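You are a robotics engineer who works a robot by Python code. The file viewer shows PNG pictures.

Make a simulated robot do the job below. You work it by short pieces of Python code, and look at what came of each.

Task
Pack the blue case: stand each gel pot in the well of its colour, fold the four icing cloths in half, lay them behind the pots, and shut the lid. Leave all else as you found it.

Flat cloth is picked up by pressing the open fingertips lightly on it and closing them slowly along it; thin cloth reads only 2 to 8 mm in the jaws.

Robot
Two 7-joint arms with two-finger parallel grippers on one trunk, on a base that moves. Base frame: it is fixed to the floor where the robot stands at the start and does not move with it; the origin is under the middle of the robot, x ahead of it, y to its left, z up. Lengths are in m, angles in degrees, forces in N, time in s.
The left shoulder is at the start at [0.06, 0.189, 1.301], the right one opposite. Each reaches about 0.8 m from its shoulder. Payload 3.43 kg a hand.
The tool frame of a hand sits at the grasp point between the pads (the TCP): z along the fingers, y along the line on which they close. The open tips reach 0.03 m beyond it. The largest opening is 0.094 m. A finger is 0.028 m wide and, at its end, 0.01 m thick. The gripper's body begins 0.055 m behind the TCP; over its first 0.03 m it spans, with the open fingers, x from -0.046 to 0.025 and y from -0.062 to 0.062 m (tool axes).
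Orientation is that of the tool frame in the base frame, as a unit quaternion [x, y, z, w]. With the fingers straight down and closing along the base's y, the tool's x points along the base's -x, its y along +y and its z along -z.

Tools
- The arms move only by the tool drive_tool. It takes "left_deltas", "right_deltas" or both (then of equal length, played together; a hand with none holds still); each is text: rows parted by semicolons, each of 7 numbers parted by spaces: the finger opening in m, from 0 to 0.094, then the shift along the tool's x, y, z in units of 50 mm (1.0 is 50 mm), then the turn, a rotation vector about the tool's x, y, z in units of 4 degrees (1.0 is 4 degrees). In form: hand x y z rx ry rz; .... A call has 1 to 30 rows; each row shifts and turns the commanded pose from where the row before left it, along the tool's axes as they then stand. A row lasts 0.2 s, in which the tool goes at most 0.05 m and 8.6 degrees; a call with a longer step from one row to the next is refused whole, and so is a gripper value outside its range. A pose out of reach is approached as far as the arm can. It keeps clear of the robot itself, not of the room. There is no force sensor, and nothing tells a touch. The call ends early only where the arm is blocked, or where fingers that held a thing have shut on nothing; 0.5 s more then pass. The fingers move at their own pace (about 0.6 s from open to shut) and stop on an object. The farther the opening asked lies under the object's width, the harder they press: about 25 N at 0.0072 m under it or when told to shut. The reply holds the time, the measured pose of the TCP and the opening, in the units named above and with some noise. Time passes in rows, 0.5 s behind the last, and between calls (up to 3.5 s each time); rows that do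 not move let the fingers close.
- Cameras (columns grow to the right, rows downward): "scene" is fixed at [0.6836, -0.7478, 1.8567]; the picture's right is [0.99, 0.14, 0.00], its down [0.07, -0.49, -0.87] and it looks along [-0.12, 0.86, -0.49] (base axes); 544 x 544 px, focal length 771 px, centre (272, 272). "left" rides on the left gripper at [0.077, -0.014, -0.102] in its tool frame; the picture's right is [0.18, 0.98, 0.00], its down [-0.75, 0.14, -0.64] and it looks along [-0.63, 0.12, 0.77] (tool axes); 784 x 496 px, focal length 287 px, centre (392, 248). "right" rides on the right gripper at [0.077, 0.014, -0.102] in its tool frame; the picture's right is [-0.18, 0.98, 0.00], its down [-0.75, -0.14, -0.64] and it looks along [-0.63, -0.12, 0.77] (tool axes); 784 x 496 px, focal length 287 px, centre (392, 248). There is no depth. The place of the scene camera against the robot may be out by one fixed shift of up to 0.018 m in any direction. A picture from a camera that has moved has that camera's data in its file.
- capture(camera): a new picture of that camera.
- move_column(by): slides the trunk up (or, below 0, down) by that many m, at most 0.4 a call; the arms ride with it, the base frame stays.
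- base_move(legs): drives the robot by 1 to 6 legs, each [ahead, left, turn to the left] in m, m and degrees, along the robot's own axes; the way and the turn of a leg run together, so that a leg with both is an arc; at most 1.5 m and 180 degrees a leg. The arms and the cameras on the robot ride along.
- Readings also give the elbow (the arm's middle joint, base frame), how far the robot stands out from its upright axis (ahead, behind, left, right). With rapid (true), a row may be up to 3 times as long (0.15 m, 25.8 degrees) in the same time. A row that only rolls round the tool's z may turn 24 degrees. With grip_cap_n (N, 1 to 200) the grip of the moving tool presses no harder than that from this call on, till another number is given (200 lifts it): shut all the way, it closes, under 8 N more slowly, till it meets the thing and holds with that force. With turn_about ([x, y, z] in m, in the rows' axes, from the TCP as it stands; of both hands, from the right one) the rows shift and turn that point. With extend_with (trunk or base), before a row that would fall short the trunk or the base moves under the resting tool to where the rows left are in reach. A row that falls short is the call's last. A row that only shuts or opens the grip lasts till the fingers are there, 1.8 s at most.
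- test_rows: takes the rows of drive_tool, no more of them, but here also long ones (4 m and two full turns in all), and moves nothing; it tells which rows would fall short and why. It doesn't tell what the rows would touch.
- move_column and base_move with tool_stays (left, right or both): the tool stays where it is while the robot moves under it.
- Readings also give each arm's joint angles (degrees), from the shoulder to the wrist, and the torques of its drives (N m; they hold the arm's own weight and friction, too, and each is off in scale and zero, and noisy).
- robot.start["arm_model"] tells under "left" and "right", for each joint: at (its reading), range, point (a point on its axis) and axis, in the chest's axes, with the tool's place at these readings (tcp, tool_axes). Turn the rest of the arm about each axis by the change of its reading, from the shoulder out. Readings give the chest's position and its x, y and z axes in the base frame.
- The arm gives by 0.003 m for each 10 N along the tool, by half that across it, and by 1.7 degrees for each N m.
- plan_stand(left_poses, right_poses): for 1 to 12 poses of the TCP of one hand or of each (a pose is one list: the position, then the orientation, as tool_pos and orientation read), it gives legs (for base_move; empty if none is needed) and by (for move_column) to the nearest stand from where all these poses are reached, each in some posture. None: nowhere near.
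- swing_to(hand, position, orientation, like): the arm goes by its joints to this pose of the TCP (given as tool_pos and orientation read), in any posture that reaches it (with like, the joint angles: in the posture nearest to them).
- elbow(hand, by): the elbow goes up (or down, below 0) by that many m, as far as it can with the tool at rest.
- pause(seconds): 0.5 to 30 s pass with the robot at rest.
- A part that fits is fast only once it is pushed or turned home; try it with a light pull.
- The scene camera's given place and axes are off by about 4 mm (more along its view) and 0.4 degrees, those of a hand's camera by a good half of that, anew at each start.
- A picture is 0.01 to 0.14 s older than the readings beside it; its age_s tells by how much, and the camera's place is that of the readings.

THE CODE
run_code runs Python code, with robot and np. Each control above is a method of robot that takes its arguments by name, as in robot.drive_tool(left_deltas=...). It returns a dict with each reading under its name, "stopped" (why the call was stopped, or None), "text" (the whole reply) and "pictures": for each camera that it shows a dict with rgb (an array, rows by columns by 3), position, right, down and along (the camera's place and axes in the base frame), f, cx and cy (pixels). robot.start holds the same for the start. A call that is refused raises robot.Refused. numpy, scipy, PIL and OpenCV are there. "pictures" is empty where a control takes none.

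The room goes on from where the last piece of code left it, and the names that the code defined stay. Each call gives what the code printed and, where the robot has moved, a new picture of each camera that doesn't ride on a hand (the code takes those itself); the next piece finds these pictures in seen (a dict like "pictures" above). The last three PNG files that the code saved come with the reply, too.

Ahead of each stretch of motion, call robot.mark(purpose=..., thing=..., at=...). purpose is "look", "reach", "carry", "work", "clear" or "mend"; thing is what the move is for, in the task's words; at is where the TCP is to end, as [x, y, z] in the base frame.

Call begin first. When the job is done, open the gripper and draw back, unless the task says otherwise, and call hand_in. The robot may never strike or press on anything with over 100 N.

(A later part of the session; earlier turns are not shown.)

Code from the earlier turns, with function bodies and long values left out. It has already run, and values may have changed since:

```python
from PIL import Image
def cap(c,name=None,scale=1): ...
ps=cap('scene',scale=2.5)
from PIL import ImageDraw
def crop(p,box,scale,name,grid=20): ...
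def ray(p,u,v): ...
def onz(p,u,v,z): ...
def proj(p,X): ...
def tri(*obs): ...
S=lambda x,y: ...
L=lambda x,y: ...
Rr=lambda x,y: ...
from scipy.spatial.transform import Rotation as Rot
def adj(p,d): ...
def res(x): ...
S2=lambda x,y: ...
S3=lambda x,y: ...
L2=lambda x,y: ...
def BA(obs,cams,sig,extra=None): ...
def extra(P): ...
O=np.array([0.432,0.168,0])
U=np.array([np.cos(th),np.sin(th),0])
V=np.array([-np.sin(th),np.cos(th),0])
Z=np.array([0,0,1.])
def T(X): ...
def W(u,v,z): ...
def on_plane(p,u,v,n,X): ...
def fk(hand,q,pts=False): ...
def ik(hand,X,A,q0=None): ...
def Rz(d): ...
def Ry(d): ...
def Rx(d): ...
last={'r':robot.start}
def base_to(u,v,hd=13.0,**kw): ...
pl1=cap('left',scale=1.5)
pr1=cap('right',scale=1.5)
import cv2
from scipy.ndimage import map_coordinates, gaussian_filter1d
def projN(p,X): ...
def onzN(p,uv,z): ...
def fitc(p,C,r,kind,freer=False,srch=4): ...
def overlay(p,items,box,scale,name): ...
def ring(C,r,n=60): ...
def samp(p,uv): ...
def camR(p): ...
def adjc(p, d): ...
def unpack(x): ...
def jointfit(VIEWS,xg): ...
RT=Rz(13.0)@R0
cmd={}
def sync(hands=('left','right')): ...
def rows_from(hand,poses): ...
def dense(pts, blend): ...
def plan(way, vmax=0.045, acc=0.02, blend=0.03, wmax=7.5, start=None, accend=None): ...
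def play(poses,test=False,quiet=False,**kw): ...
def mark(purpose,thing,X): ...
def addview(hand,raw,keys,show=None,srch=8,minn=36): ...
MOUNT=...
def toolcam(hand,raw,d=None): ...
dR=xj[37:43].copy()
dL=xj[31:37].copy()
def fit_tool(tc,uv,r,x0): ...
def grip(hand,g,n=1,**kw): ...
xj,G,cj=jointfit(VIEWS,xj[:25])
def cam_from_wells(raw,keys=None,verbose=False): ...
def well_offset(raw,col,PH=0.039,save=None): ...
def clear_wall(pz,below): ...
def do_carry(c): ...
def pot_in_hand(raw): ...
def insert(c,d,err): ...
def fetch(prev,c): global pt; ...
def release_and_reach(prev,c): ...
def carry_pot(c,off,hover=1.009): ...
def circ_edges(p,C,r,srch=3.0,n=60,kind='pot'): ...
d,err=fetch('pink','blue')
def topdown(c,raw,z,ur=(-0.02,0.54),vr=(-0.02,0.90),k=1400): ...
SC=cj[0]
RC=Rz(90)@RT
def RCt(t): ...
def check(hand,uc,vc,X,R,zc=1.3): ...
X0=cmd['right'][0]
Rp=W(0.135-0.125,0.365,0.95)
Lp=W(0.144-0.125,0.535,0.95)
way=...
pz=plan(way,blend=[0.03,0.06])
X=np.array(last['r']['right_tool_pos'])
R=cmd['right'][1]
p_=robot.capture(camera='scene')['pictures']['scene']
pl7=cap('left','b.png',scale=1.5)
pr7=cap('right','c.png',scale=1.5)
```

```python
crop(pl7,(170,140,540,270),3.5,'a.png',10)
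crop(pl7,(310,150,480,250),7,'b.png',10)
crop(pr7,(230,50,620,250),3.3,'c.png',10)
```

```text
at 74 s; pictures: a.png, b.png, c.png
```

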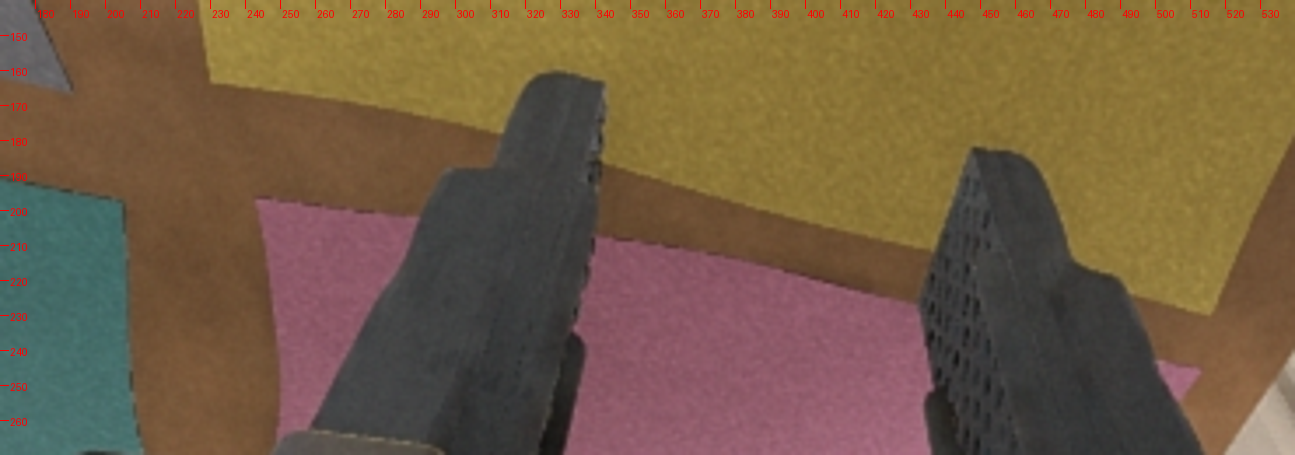

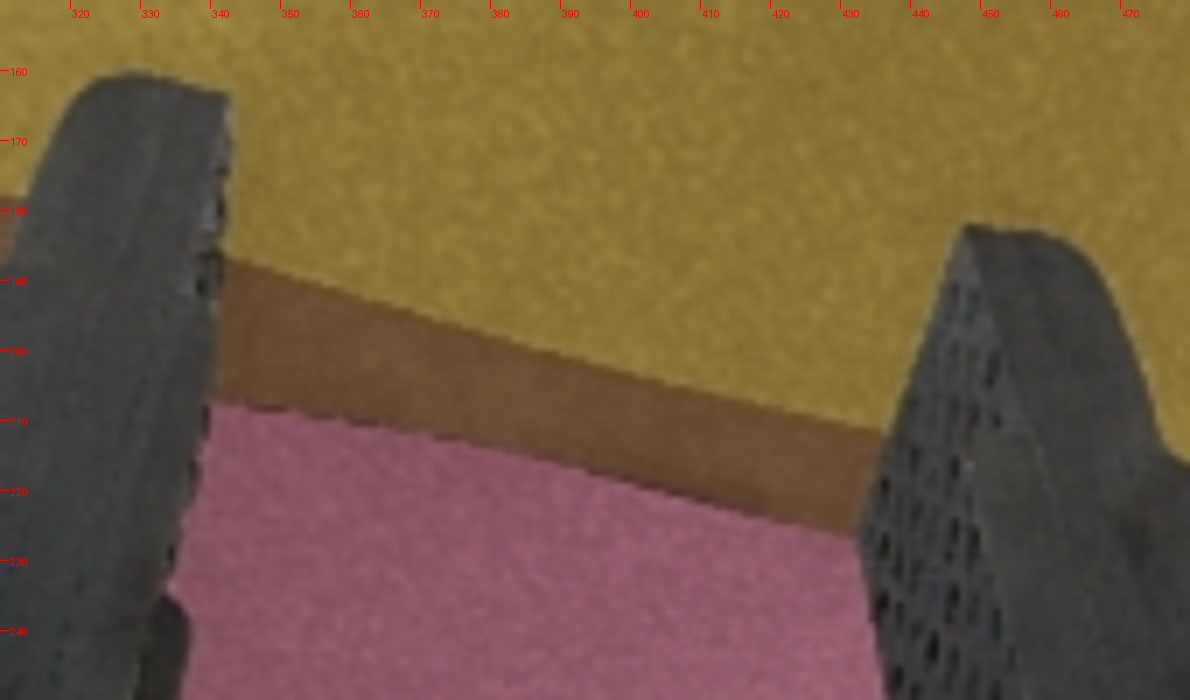

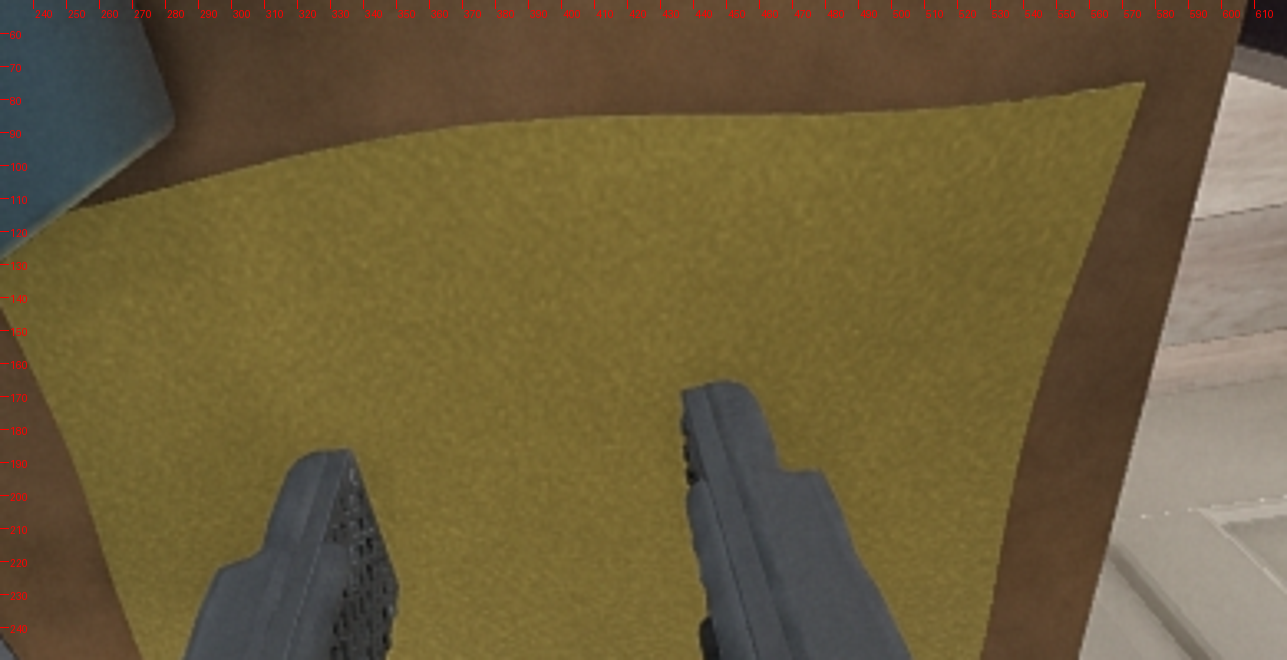

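```python
tl=toolcam('left',pl7,dL)
for z in (0.026,0.028,0.03):
    a=onz(tl,310+231/7,150+93/7,z);b=onz(tl,310+965/7,150+226/7,z);a2=onz(tl,240+229/4.2,135+82/4.2,z);b2=onz(tl,240+1052/4.2,135+231/4.2,z)
    print(z,a[:2],b[:2],b[1]-a[1],b2[1]-a2[1],onz(tl,310+858/7,150+535/7,z)[:2])
tr=toolcam('right',pr7,dR)
print(onz(tr,230+350/3.3,50+450/3.3,.03),onz(tr,230+681/3.3,50+391/3.3,.03))
# reference corners from the overview picture pl1 (refined)
def corner(p,u,v,w=3):
    g=cv2.cvtColor(p['rgb'].astype('uint8'),cv2.COLOR_RGB2LAB).astype('float32')
    return u,v
ref={'yBL':(240+434/4.2,135+200/4.2),'pBR':(240+493/4.2,135+198/4.2),'gFL':(240+446/4.2,135+256/4.2),'tFR':(240+502/4.2,135+254/4.2),'yFL':(547/1.5,61/1.5),'pFR':(564/1.5,59/1.5)}
now={'yBL':(170+211/3.5,140+82/3.5),'pBR':(170+254/3.5,140+198/3.5),'gFL':(170+73/3.5,140+93/3.5),'tFR':(170+124/3.5,140+201/3.5),'yFL':(170+1212/3.5,140+315/3.5),'pFR':(170+1201/3.5,140+370/3.5)}
Rf=np.array([T(onz(cj[3],*ref[k],0.8615)) for k in ref]);print(Rf)
for z in (0.086,0.088,0.09,0.092):
    N=np.array([onz(tl,*now[k],z) for k in ref]);print(z,np.sqrt(((N-N.mean(0))**2).sum()/((Rf-Rf.mean(0))**2).sum()))
```

```text
0.026 [ 0.0173 -0.0245] [0.0171 0.0261] 0.050582122553514415 0.09440591734654999 [-0.0096  0.0261]
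0.028 [ 0.0164 -0.0246] [0.0162 0.0267] 0.05138009328694112 0.09589524114914738 [-0.0109  0.0268]
0.03 [ 0.0154 -0.0248] [0.0153 0.0274] 0.05217806402036781 0.09738456495174475 [-0.0122  0.0274]
[ 0.0149 -0.0285  0.03  ] [0.0152 0.0228 0.03  ]
[[0.2495 0.5698 0.8615]
 [0.2438 0.5955 0.8615]
 [0.2767 0.5773 0.8615]
 [0.271  0.6025 0.8615]
 [0.0281 0.5826 0.8615]
 [0.0238 0.5979 0.8615]]
0.086 0.9853592352337737
0.088 0.9959104255193045
0.09 1.0064616158048356
0.092 1.0170128060903665
at 74 s; pictures: none, as the robot has not moved
```

```python
FIX={'right':np.array([-0.001,0.0029,0]),'left':np.array([-0.0027,-0.001,0.002])}
def hcam(hand,raw):
    c=adjc(raw,dR if hand=='right' else dL);t,Rm=MOUNT[hand];Rt=camR(raw)@Rm.T
    c['position']=c['position']+Rt@FIX[hand];return c
topdown(hcam('left',pl7),pl7,0.860,ur=(-0.02,0.3),vr=(0.4,0.66),k=2500).save('a.png')
topdown(hcam('right',pr7),pr7,0.860,ur=(-0.02,0.3),vr=(0.26,0.52),k=2500).save('b.png')
def cloth_edges(hand,raw,uc,v,z=0.860):
    c=hcam(hand,raw);out=[]
    for sgn in (-1,1):
        us=uc+sgn*np.arange(0.095,0.125,0.0002)
        col=samp(raw,projN(c,np.array([W(u,v,z) for u in us])))
        ch=col/col.sum(1,keepdims=True)
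        g=np.linalg.norm(gaussian_filter1d(ch,4,axis=0,order=1),axis=1);g[:8]=0;g[-8:]=0
        out.append(us[g.argmax()])
    return np.array(out)
for h,p_,vs in (('left',pl7,(0.50,0.52,0.535,0.55,0.56)),('right',pr7,(0.34,0.35,0.365,0.38,0.4))):
    for v in vs:
        e=cloth_edges(h,p_,0.136,v);print(h,v,e,e.mean(),np.diff(e))
```

```text
left 0.5 [0.03   0.2484] 0.1392000000000001 [0.2184]
left 0.52 [0.0316 0.2472] 0.1394000000000001 [0.2156]
left 0.535 [0.0316 0.2472] 0.1394000000000001 [0.2156]
left 0.55 [0.0306 0.2476] 0.1391000000000001 [0.217]
left 0.56 [0.0294 0.2478] 0.13860000000000008 [0.2184]
right 0.34 [0.0186 0.2592] 0.13890000000000008 [0.2406]
right 0.35 [0.0196 0.2406] 0.13009999999999983 [0.221]
right 0.365 [0.0228 0.2406] 0.13169999999999987 [0.2178]
right 0.38 [0.0252 0.2426] 0.13389999999999996 [0.2174]
right 0.4 [0.0282 0.2468] 0.13750000000000007 [0.2186]
at 74 s; pictures: a.png, b.png
```

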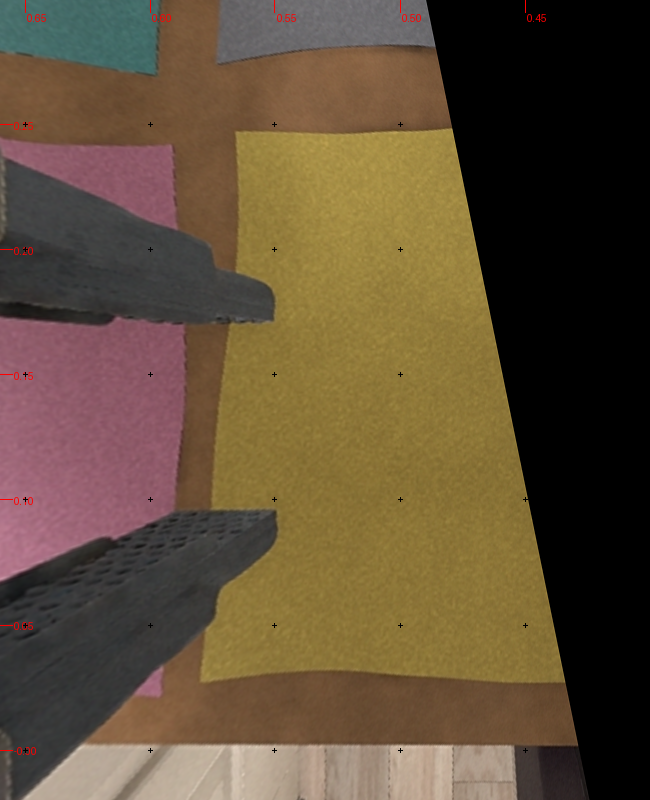

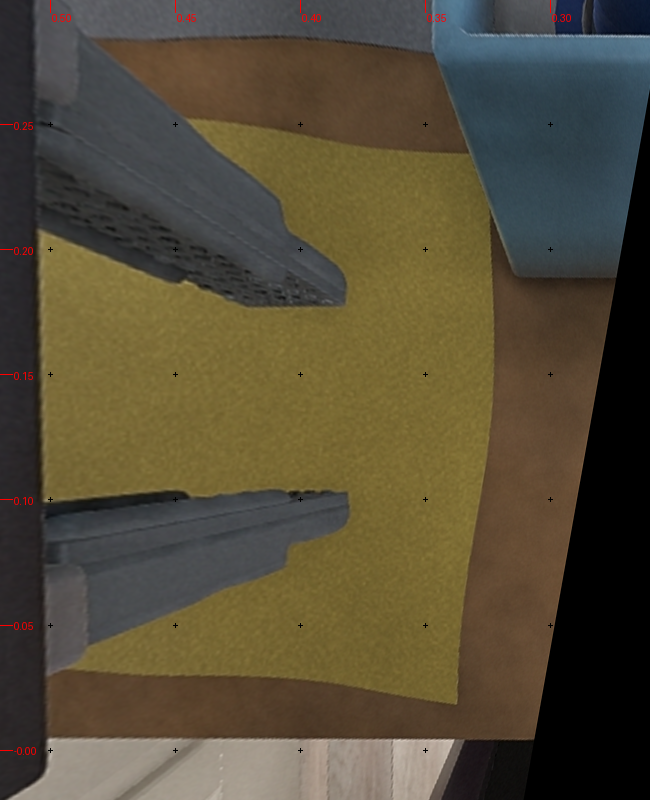

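```python
tq0={h:np.array(last['r'][h+'_joint torques']) for h in cmd}
Lg=W(0.139,0.532,0.8885);Rg=W(0.132,0.363,0.8885)
mark('reach','yellow icing cloth',Rg)
pz=plan({'left':[(Lg+Z*0.025,RC,0.05),(Lg,RC,0.05)],'right':[(Rg+Z*0.025,RC,0.05),(Rg,RC,0.05)]},acc=0.02,accend=0.006,blend=0.02)
r=play(pz)
for h in cmd: print(h,tq0[h],r[h+'_joint torques'])
pl8=cap('left','b.png',scale=1.5);pr8=cap('right','c.png',scale=1.5)
```

```text
left n 5 t 75.4 at [0.1389 0.5321 0.8897] err mm [-0.1  0.1  1.2] deg [0.02 0.16 0.24] gap 0.0492
right n 5 t 75.4 at [0.1313 0.3625 0.8899] err mm [-0.7 -0.5  1.4] deg [-0.09 -0.07  0.07] gap 0.0496
left [ 0.59 -9.98 -4.41  0.91 -0.05 -0.07  0.  ] [-0.23, -7.96, -3.19, 0.47, -0.11, 0.04, 0.07]
right [ -0.24 -12.72  -6.2   -1.14  -0.01   0.06   0.  ] [0.47, -12.2, -5.01, -0.16, 0.01, 0.11, 0.02]
at 75 s; pictures: scene, b.png, c.png
```

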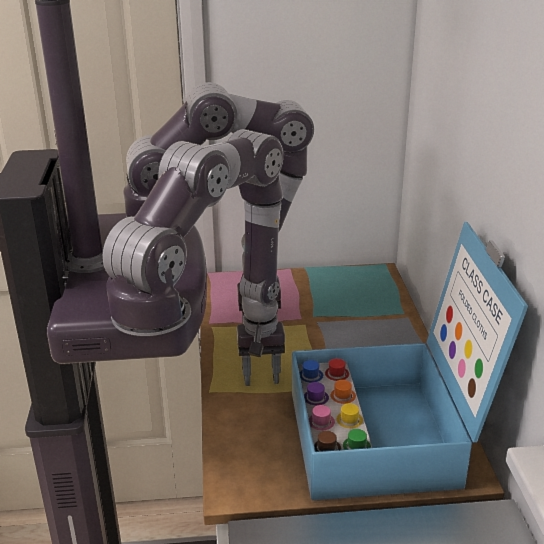

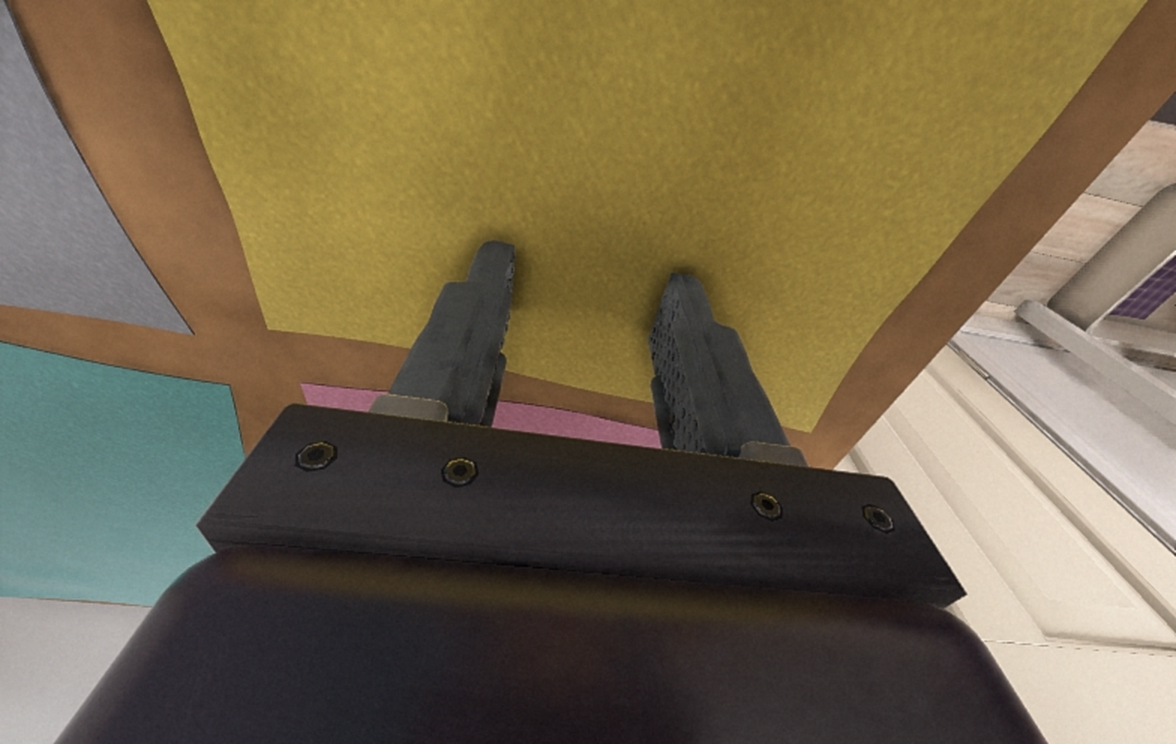

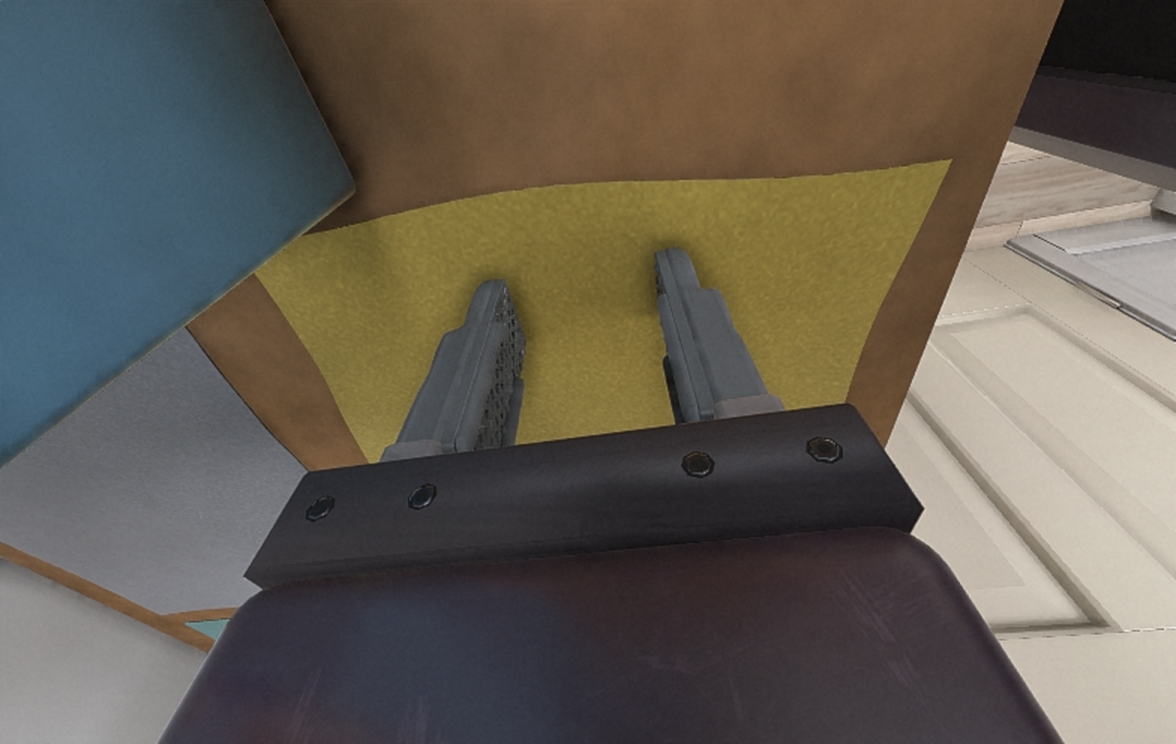

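```python
def pinch(name):
    mark('work',name,cmd['right'][0])
    gs=[0.045,0.04,0.035,0.03,0.025,0.02,0.014,0.007,0.0]
    return play({h:[(cmd[h][0],cmd[h][1],g) for g in gs] for h in ('left','right')})
r=pinch('yellow icing cloth')
pl8=cap('left','b.png',scale=1.5);pr8=cap('right','c.png',scale=1.5)
```

```text
left n 9 t 85.4 at [0.139  0.532  0.8898] err mm [ 0.  -0.   1.3] deg [0.   0.   0.24] gap 0.0
right n 9 t 85.4 at [0.1314 0.3627 0.8899] err mm [-0.6 -0.3  1.4] deg [-0.16  0.02 -0.09] gap 0.002
at 85 s; pictures: scene, b.png, c.png
```

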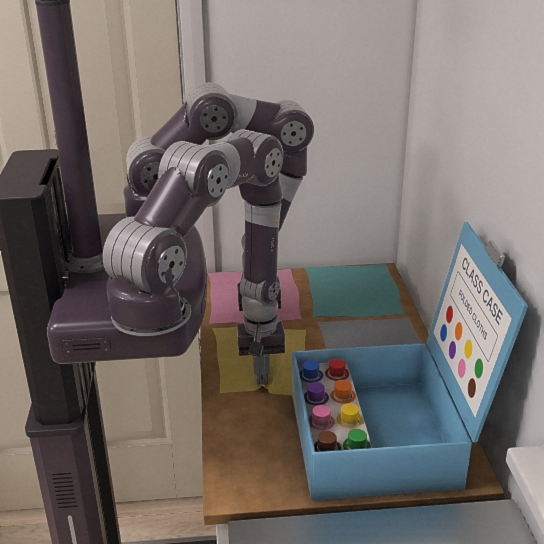

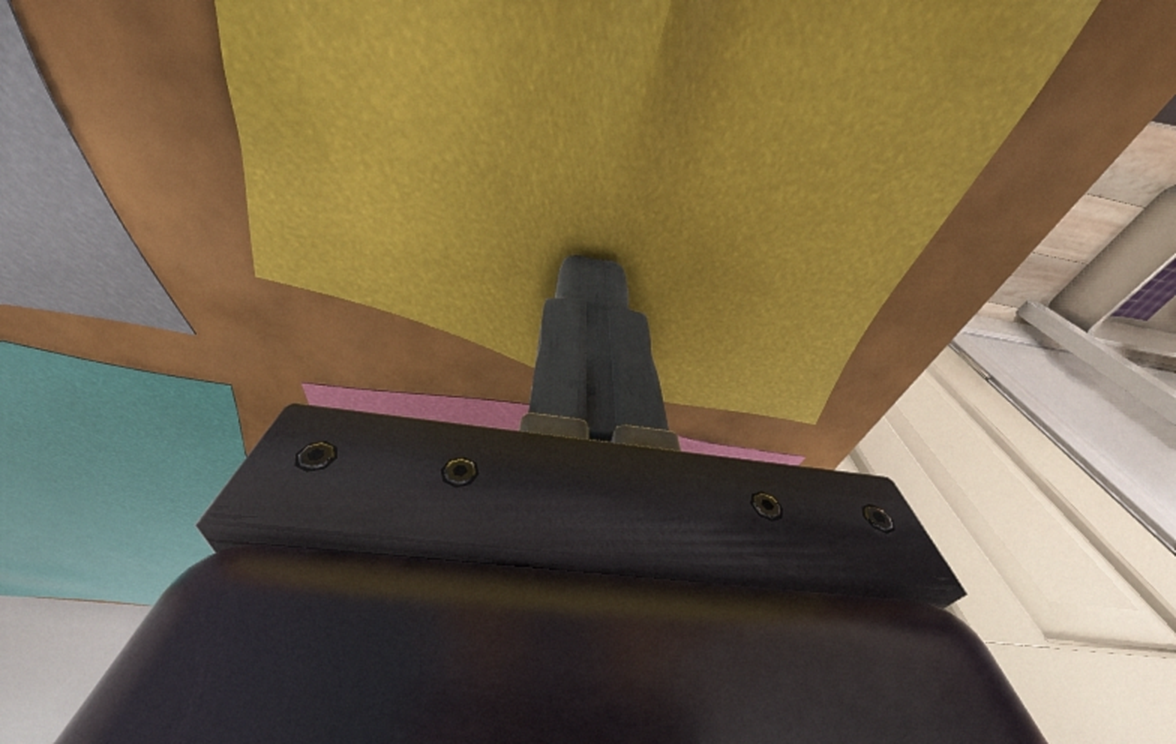

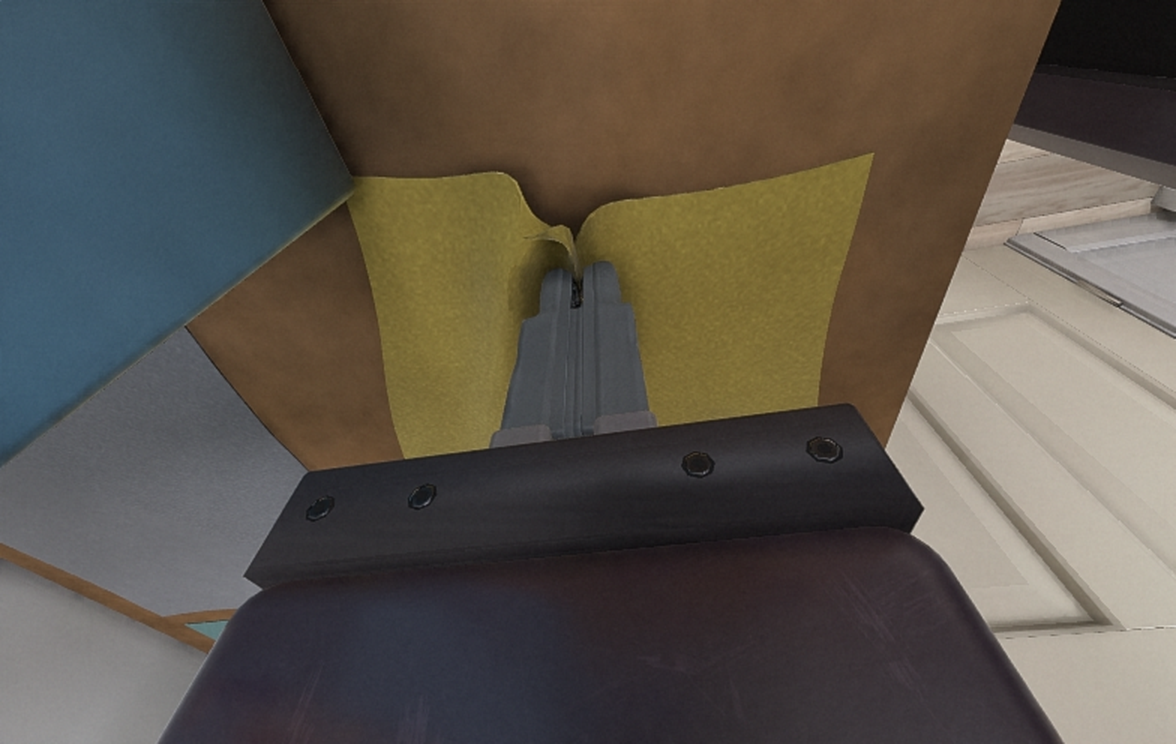

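```python
print(r['text'])
topdown(hcam('left',pl8),pl8,0.860,ur=(-0.02,0.3),vr=(0.4,0.66),k=2500).save('a.png')
crop(pr8,(300,90,470,230),7,'b.png',10)
p_=cap('scene','c.png');crop(p_,(200,290,330,410),9,'c.png',10)
```

```text
time_s: 85.4
left_tool_pos: [0.4478, 0.7176, 0.8898]
left_orientation: [0.784, -0.621, 0.0, 0.0]
left_finger_gap: 0.0
left_joint angles: [6.1, 48.6, 45.2, 108.6, 0.2, -22.4, 83.6]
left_joint torques: [0.15, -9.96, -3.95, 0.89, -0.05, 0.06, -0.02]
left_elbow: [0.5139, 0.7401, 1.3589]
right_tool_pos: [0.4784, 0.551, 0.8899]
right_orientation: [0.782, -0.623, 0.001, 0.001]
right_finger_gap: 0.002
right_joint angles: [-49.8, 54.4, 31.5, 98.8, 1.1, -4.7, -41.0]
right_joint torques: [-0.1, -10.31, -4.43, -0.05, 0.12, 0.14, -0.08]
right_elbow: [0.472, 0.5388, 1.3681]
left joints allow a turn about the tool's z of: [250.0, -80.0]
right joints allow a turn about the tool's z of: [360.0, -290.0]
trunk travel left (down, up): [-0.871, 0.119]
robot x, y, heading: [0.2382, 0.4503, 13.3]
stands out: [0.4, 0.26, 0.27, 0.28]
chest position: [0.24, 0.4522, 1.2985]
chest axes: [[0.9734, 0.2292, -0.0009], [-0.2292, 0.9734, -0.0009], [0.0007, 0.0011, 1.0]]
at 85 s; pictures: a.png, b.png, c.png
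```

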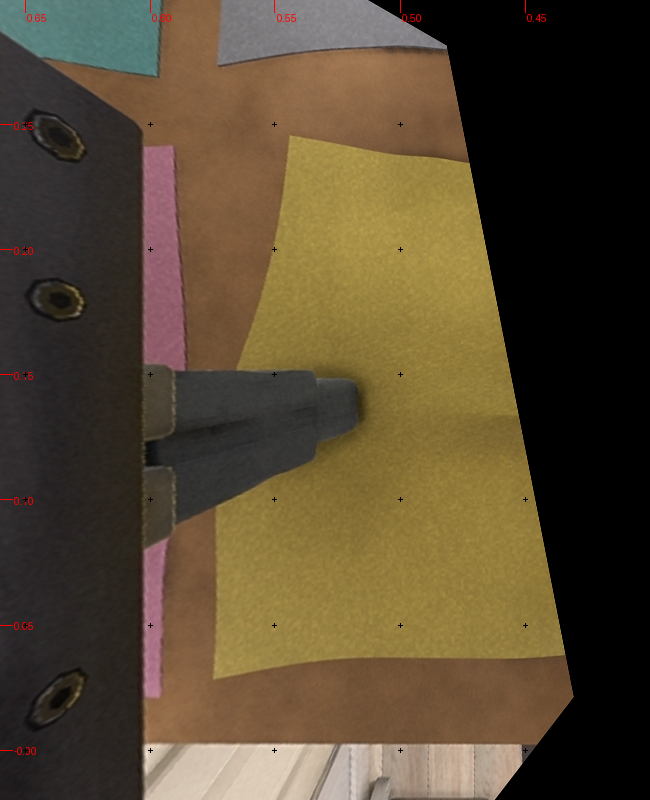

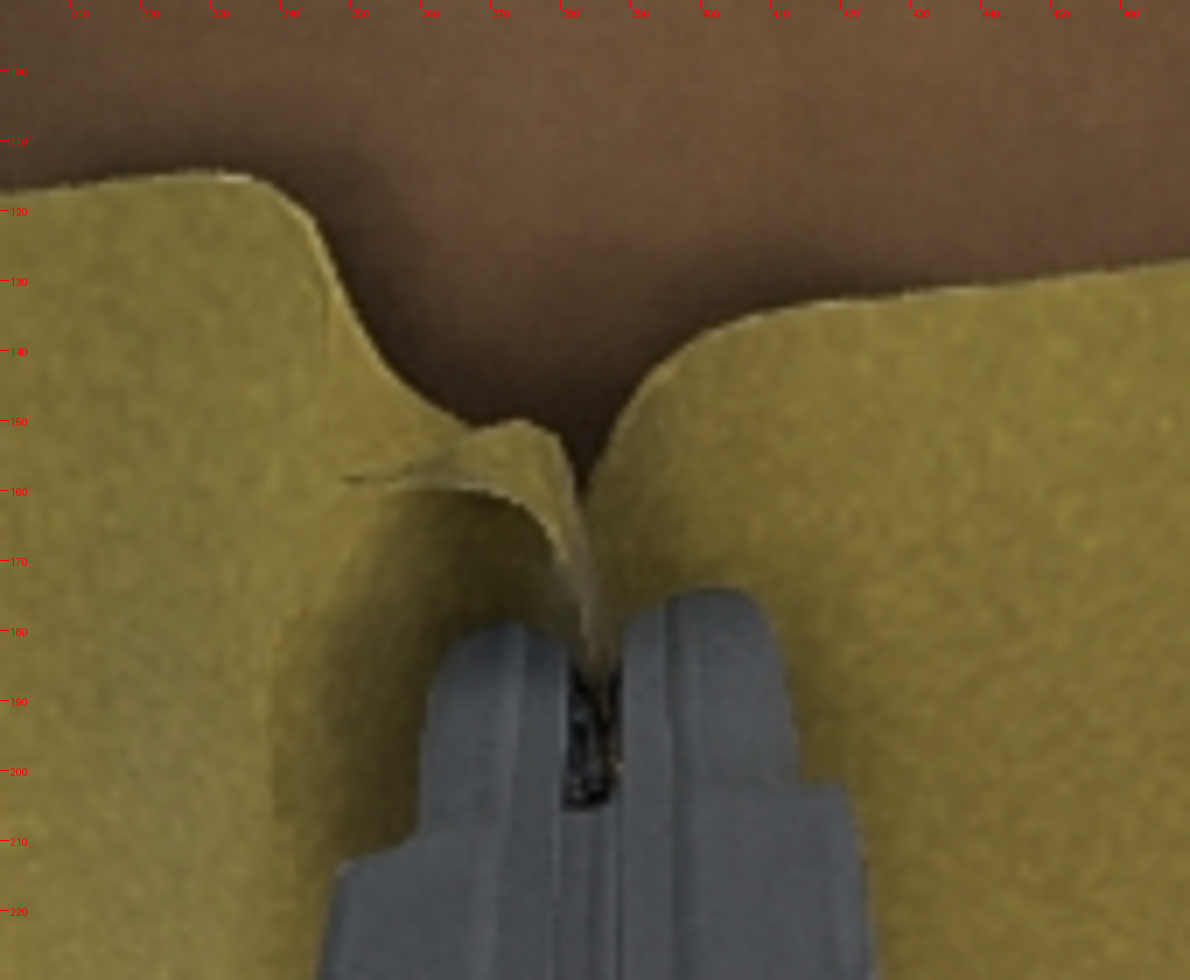

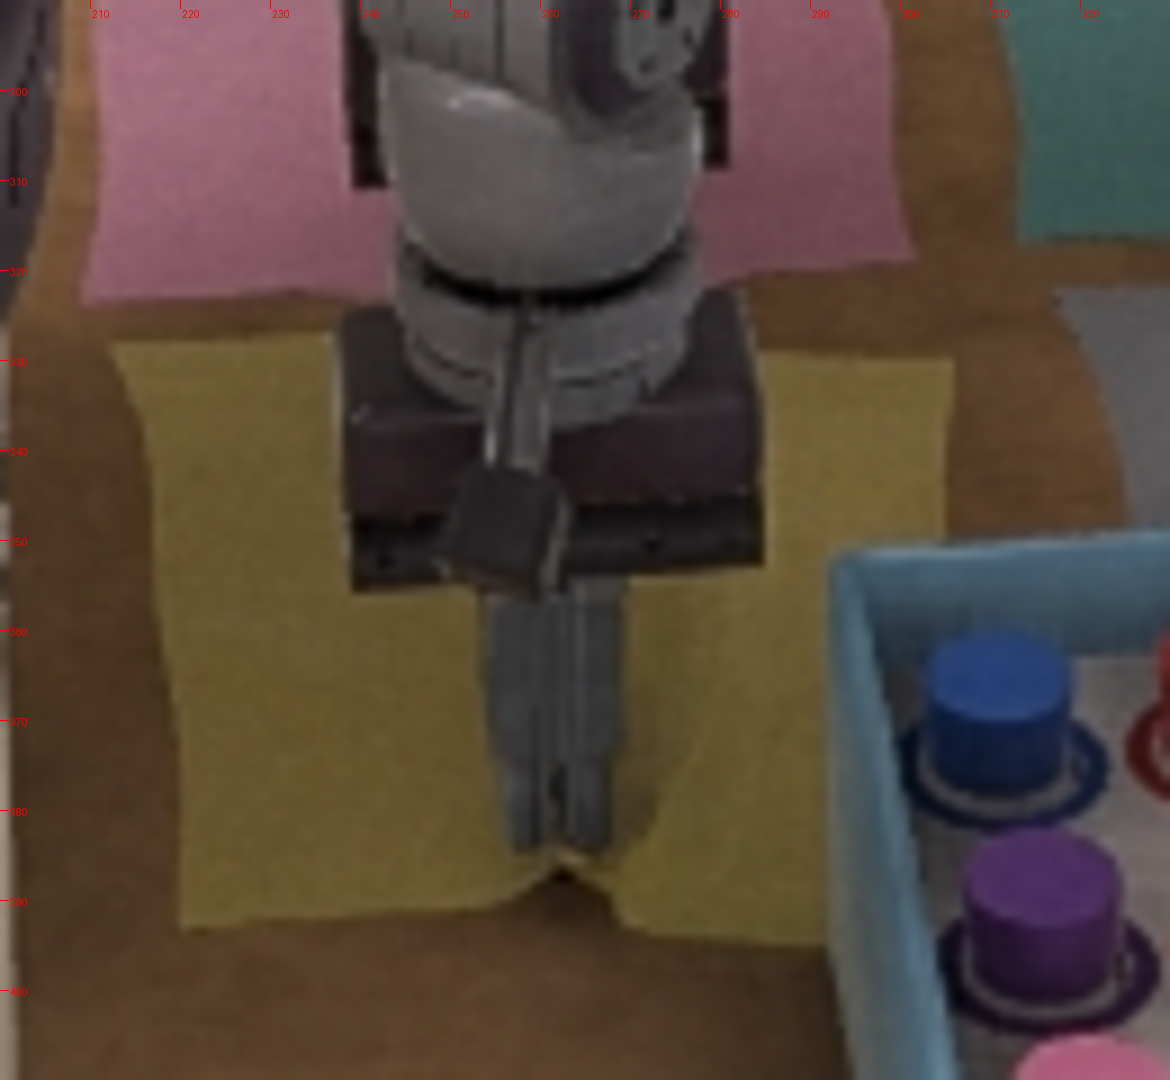

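```python
Lg=W(0.139,0.531,0.887)
mark('mend','yellow icing cloth',Lg)
X0=cmd['left'][0]
r=play({'left':[(X0+Z*0.008,RC,0.0),(X0+Z*0.014,RC,0.035),(X0+Z*0.014,RC,0.066),(X0+Z*0.011,RC,0.066),(X0+Z*0.005,RC,0.066),(Lg,RC,0.066)]})
print(r['left_joint torques'])
pl8=cap('left','a.png',scale=1.5)
```

```text
left n 6 t 87.0 at [0.1393 0.5317 0.8898] err mm [0.3 0.7 2.8] deg [0.02 0.16 0.07] gap 0.0656
[-0.3, -9.2, -2.97, 1.27, -0.03, 0.27, 0.01]
at 87 s; pictures: scene, a.png
```

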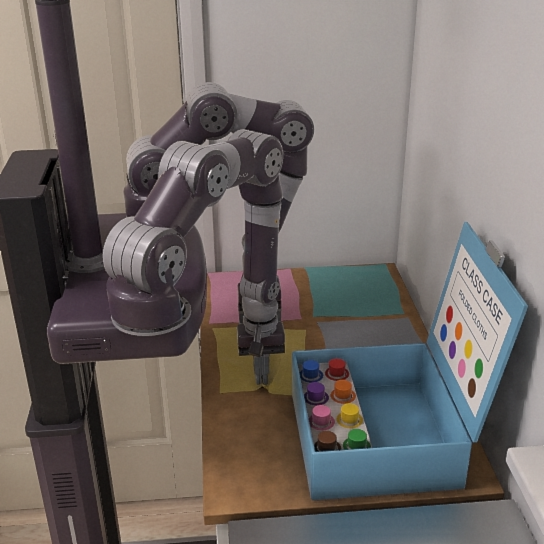

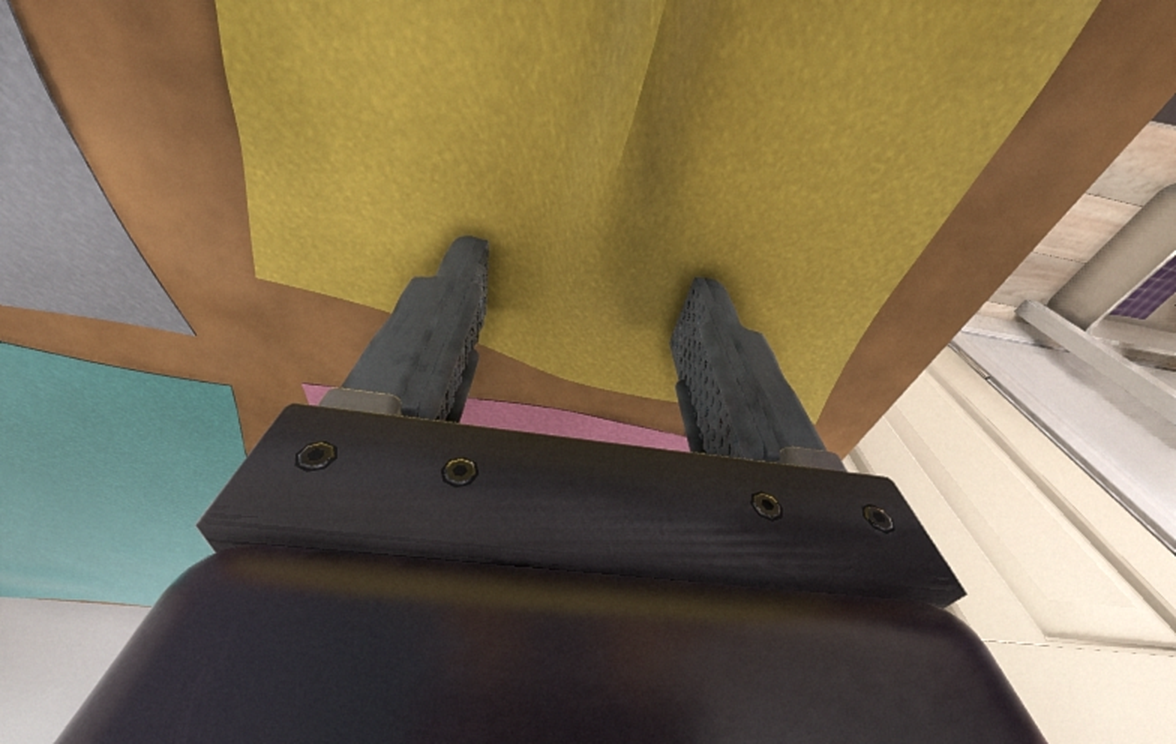

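```python
X0=cmd['left'][0]
gs=[0.060,0.054,0.048,0.042,0.036,0.03,0.024,0.018,0.012,0.0]
r=play({'left':[(X0+Z*0.00012*(i+1),RC,g) for i,g in enumerate(gs)]})
print(r['left_joint torques'],r['right_finger_gap'])
pl8=cap('left','a.png',scale=1.5);pr8=cap('right','b.png',scale=1.5)
```

```text
left n 10 t 90.6 at [0.1397 0.5307 0.8898] err mm [ 0.7 -0.3  1.6] deg [ 0.16 -0.02  0.07] gap 0.002
[0.02, -8.68, -3.28, 0.92, 0.01, 0.2, -0.02] 0.002
at 91 s; pictures: scene, a.png, b.png
```

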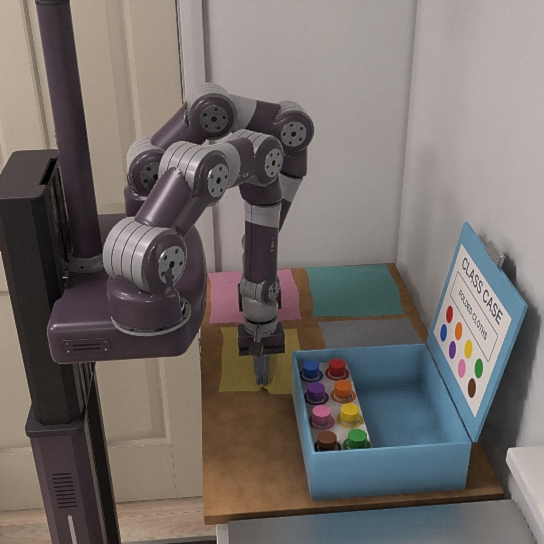

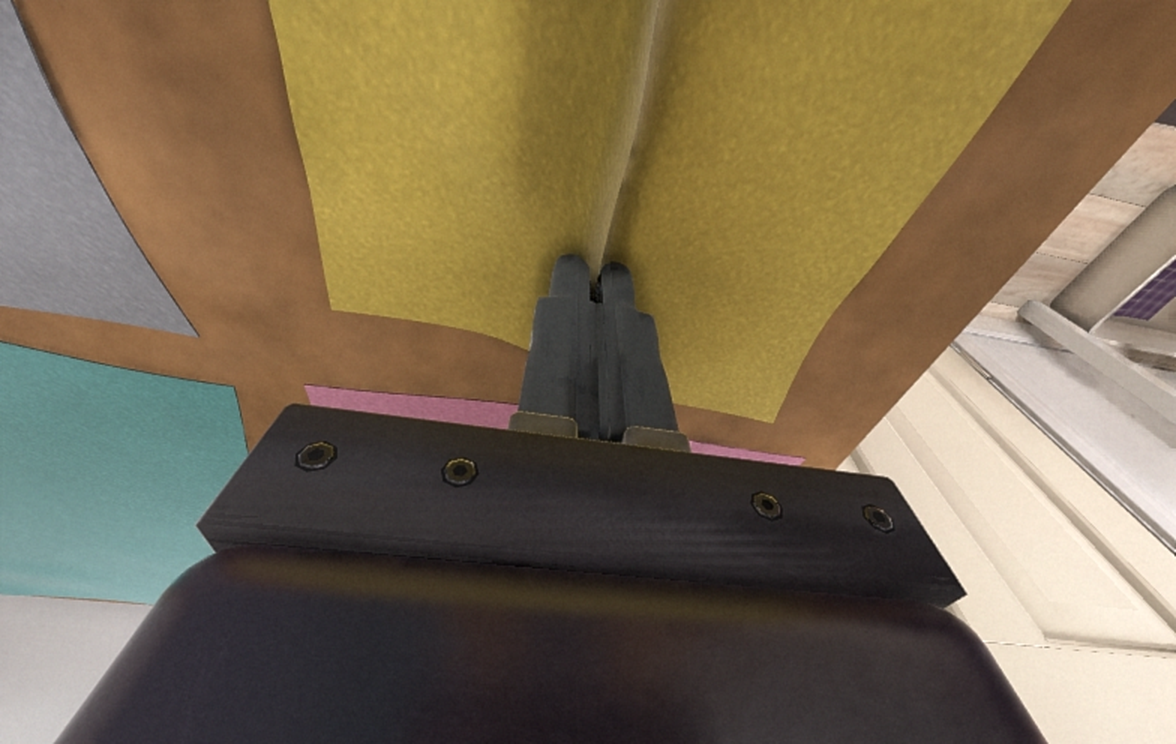

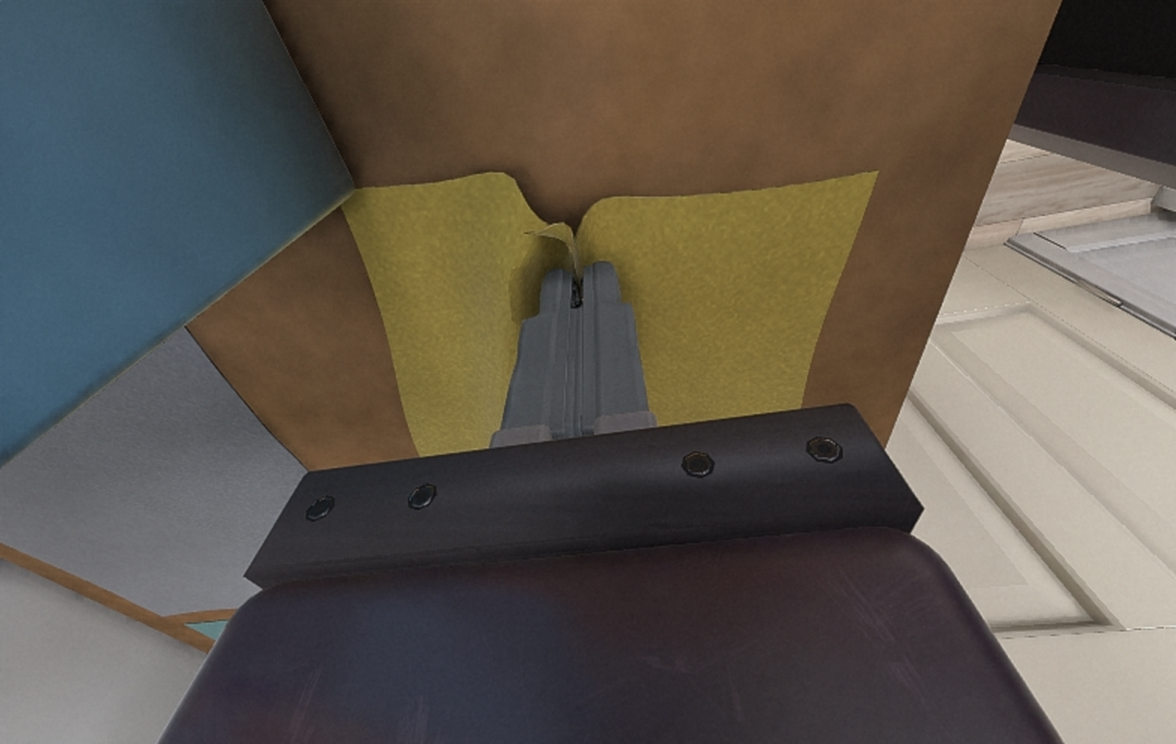

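```python
def both(u,v,z,t=0,g=0.0,sep=0.168,du=0.0):
    # pose given by the fingertips' midpoint
    R=RCt(t);X=W(u,v,z)-R[:,2]*0.03
    return {'left':(X+V*sep/2+U*du/2,R,g),'right':(X-V*sep/2-U*du/2,R,g)}
def way2(*ps_): return {h:[p[h] for p in ps_] for h in ('left','right')}
pz=plan(way2(both(0.136,0.447,0.95,du=0.004),both(0.15,0.447,1.085)),vmax=0.03,acc=0.01,accend=0.012)
mark('work','yellow icing cloth',pz['right'][-1][0])
r=play(pz)
pl9=cap('left','a.png',scale=1.5);pr9=cap('right','b.png',scale=1.5)
p_=cap('scene','c.png');crop(p_,(190,220,370,400),6,'c.png',10)
```

```text
left n 10 t 93.0 at [0.1499 0.5304 1.1152] err mm [-0.1 -0.6  0.2] deg [ 0.16 -0.02  0.07] gap 0.002
right n 10 t 93.0 at [0.1497 0.3625 1.115 ] err mm [-0.3 -0.5  0. ] deg [-0.14  0.18 -0.09] gap 0.002
at 94 s; pictures: scene, a.png, b.png, c.png
```

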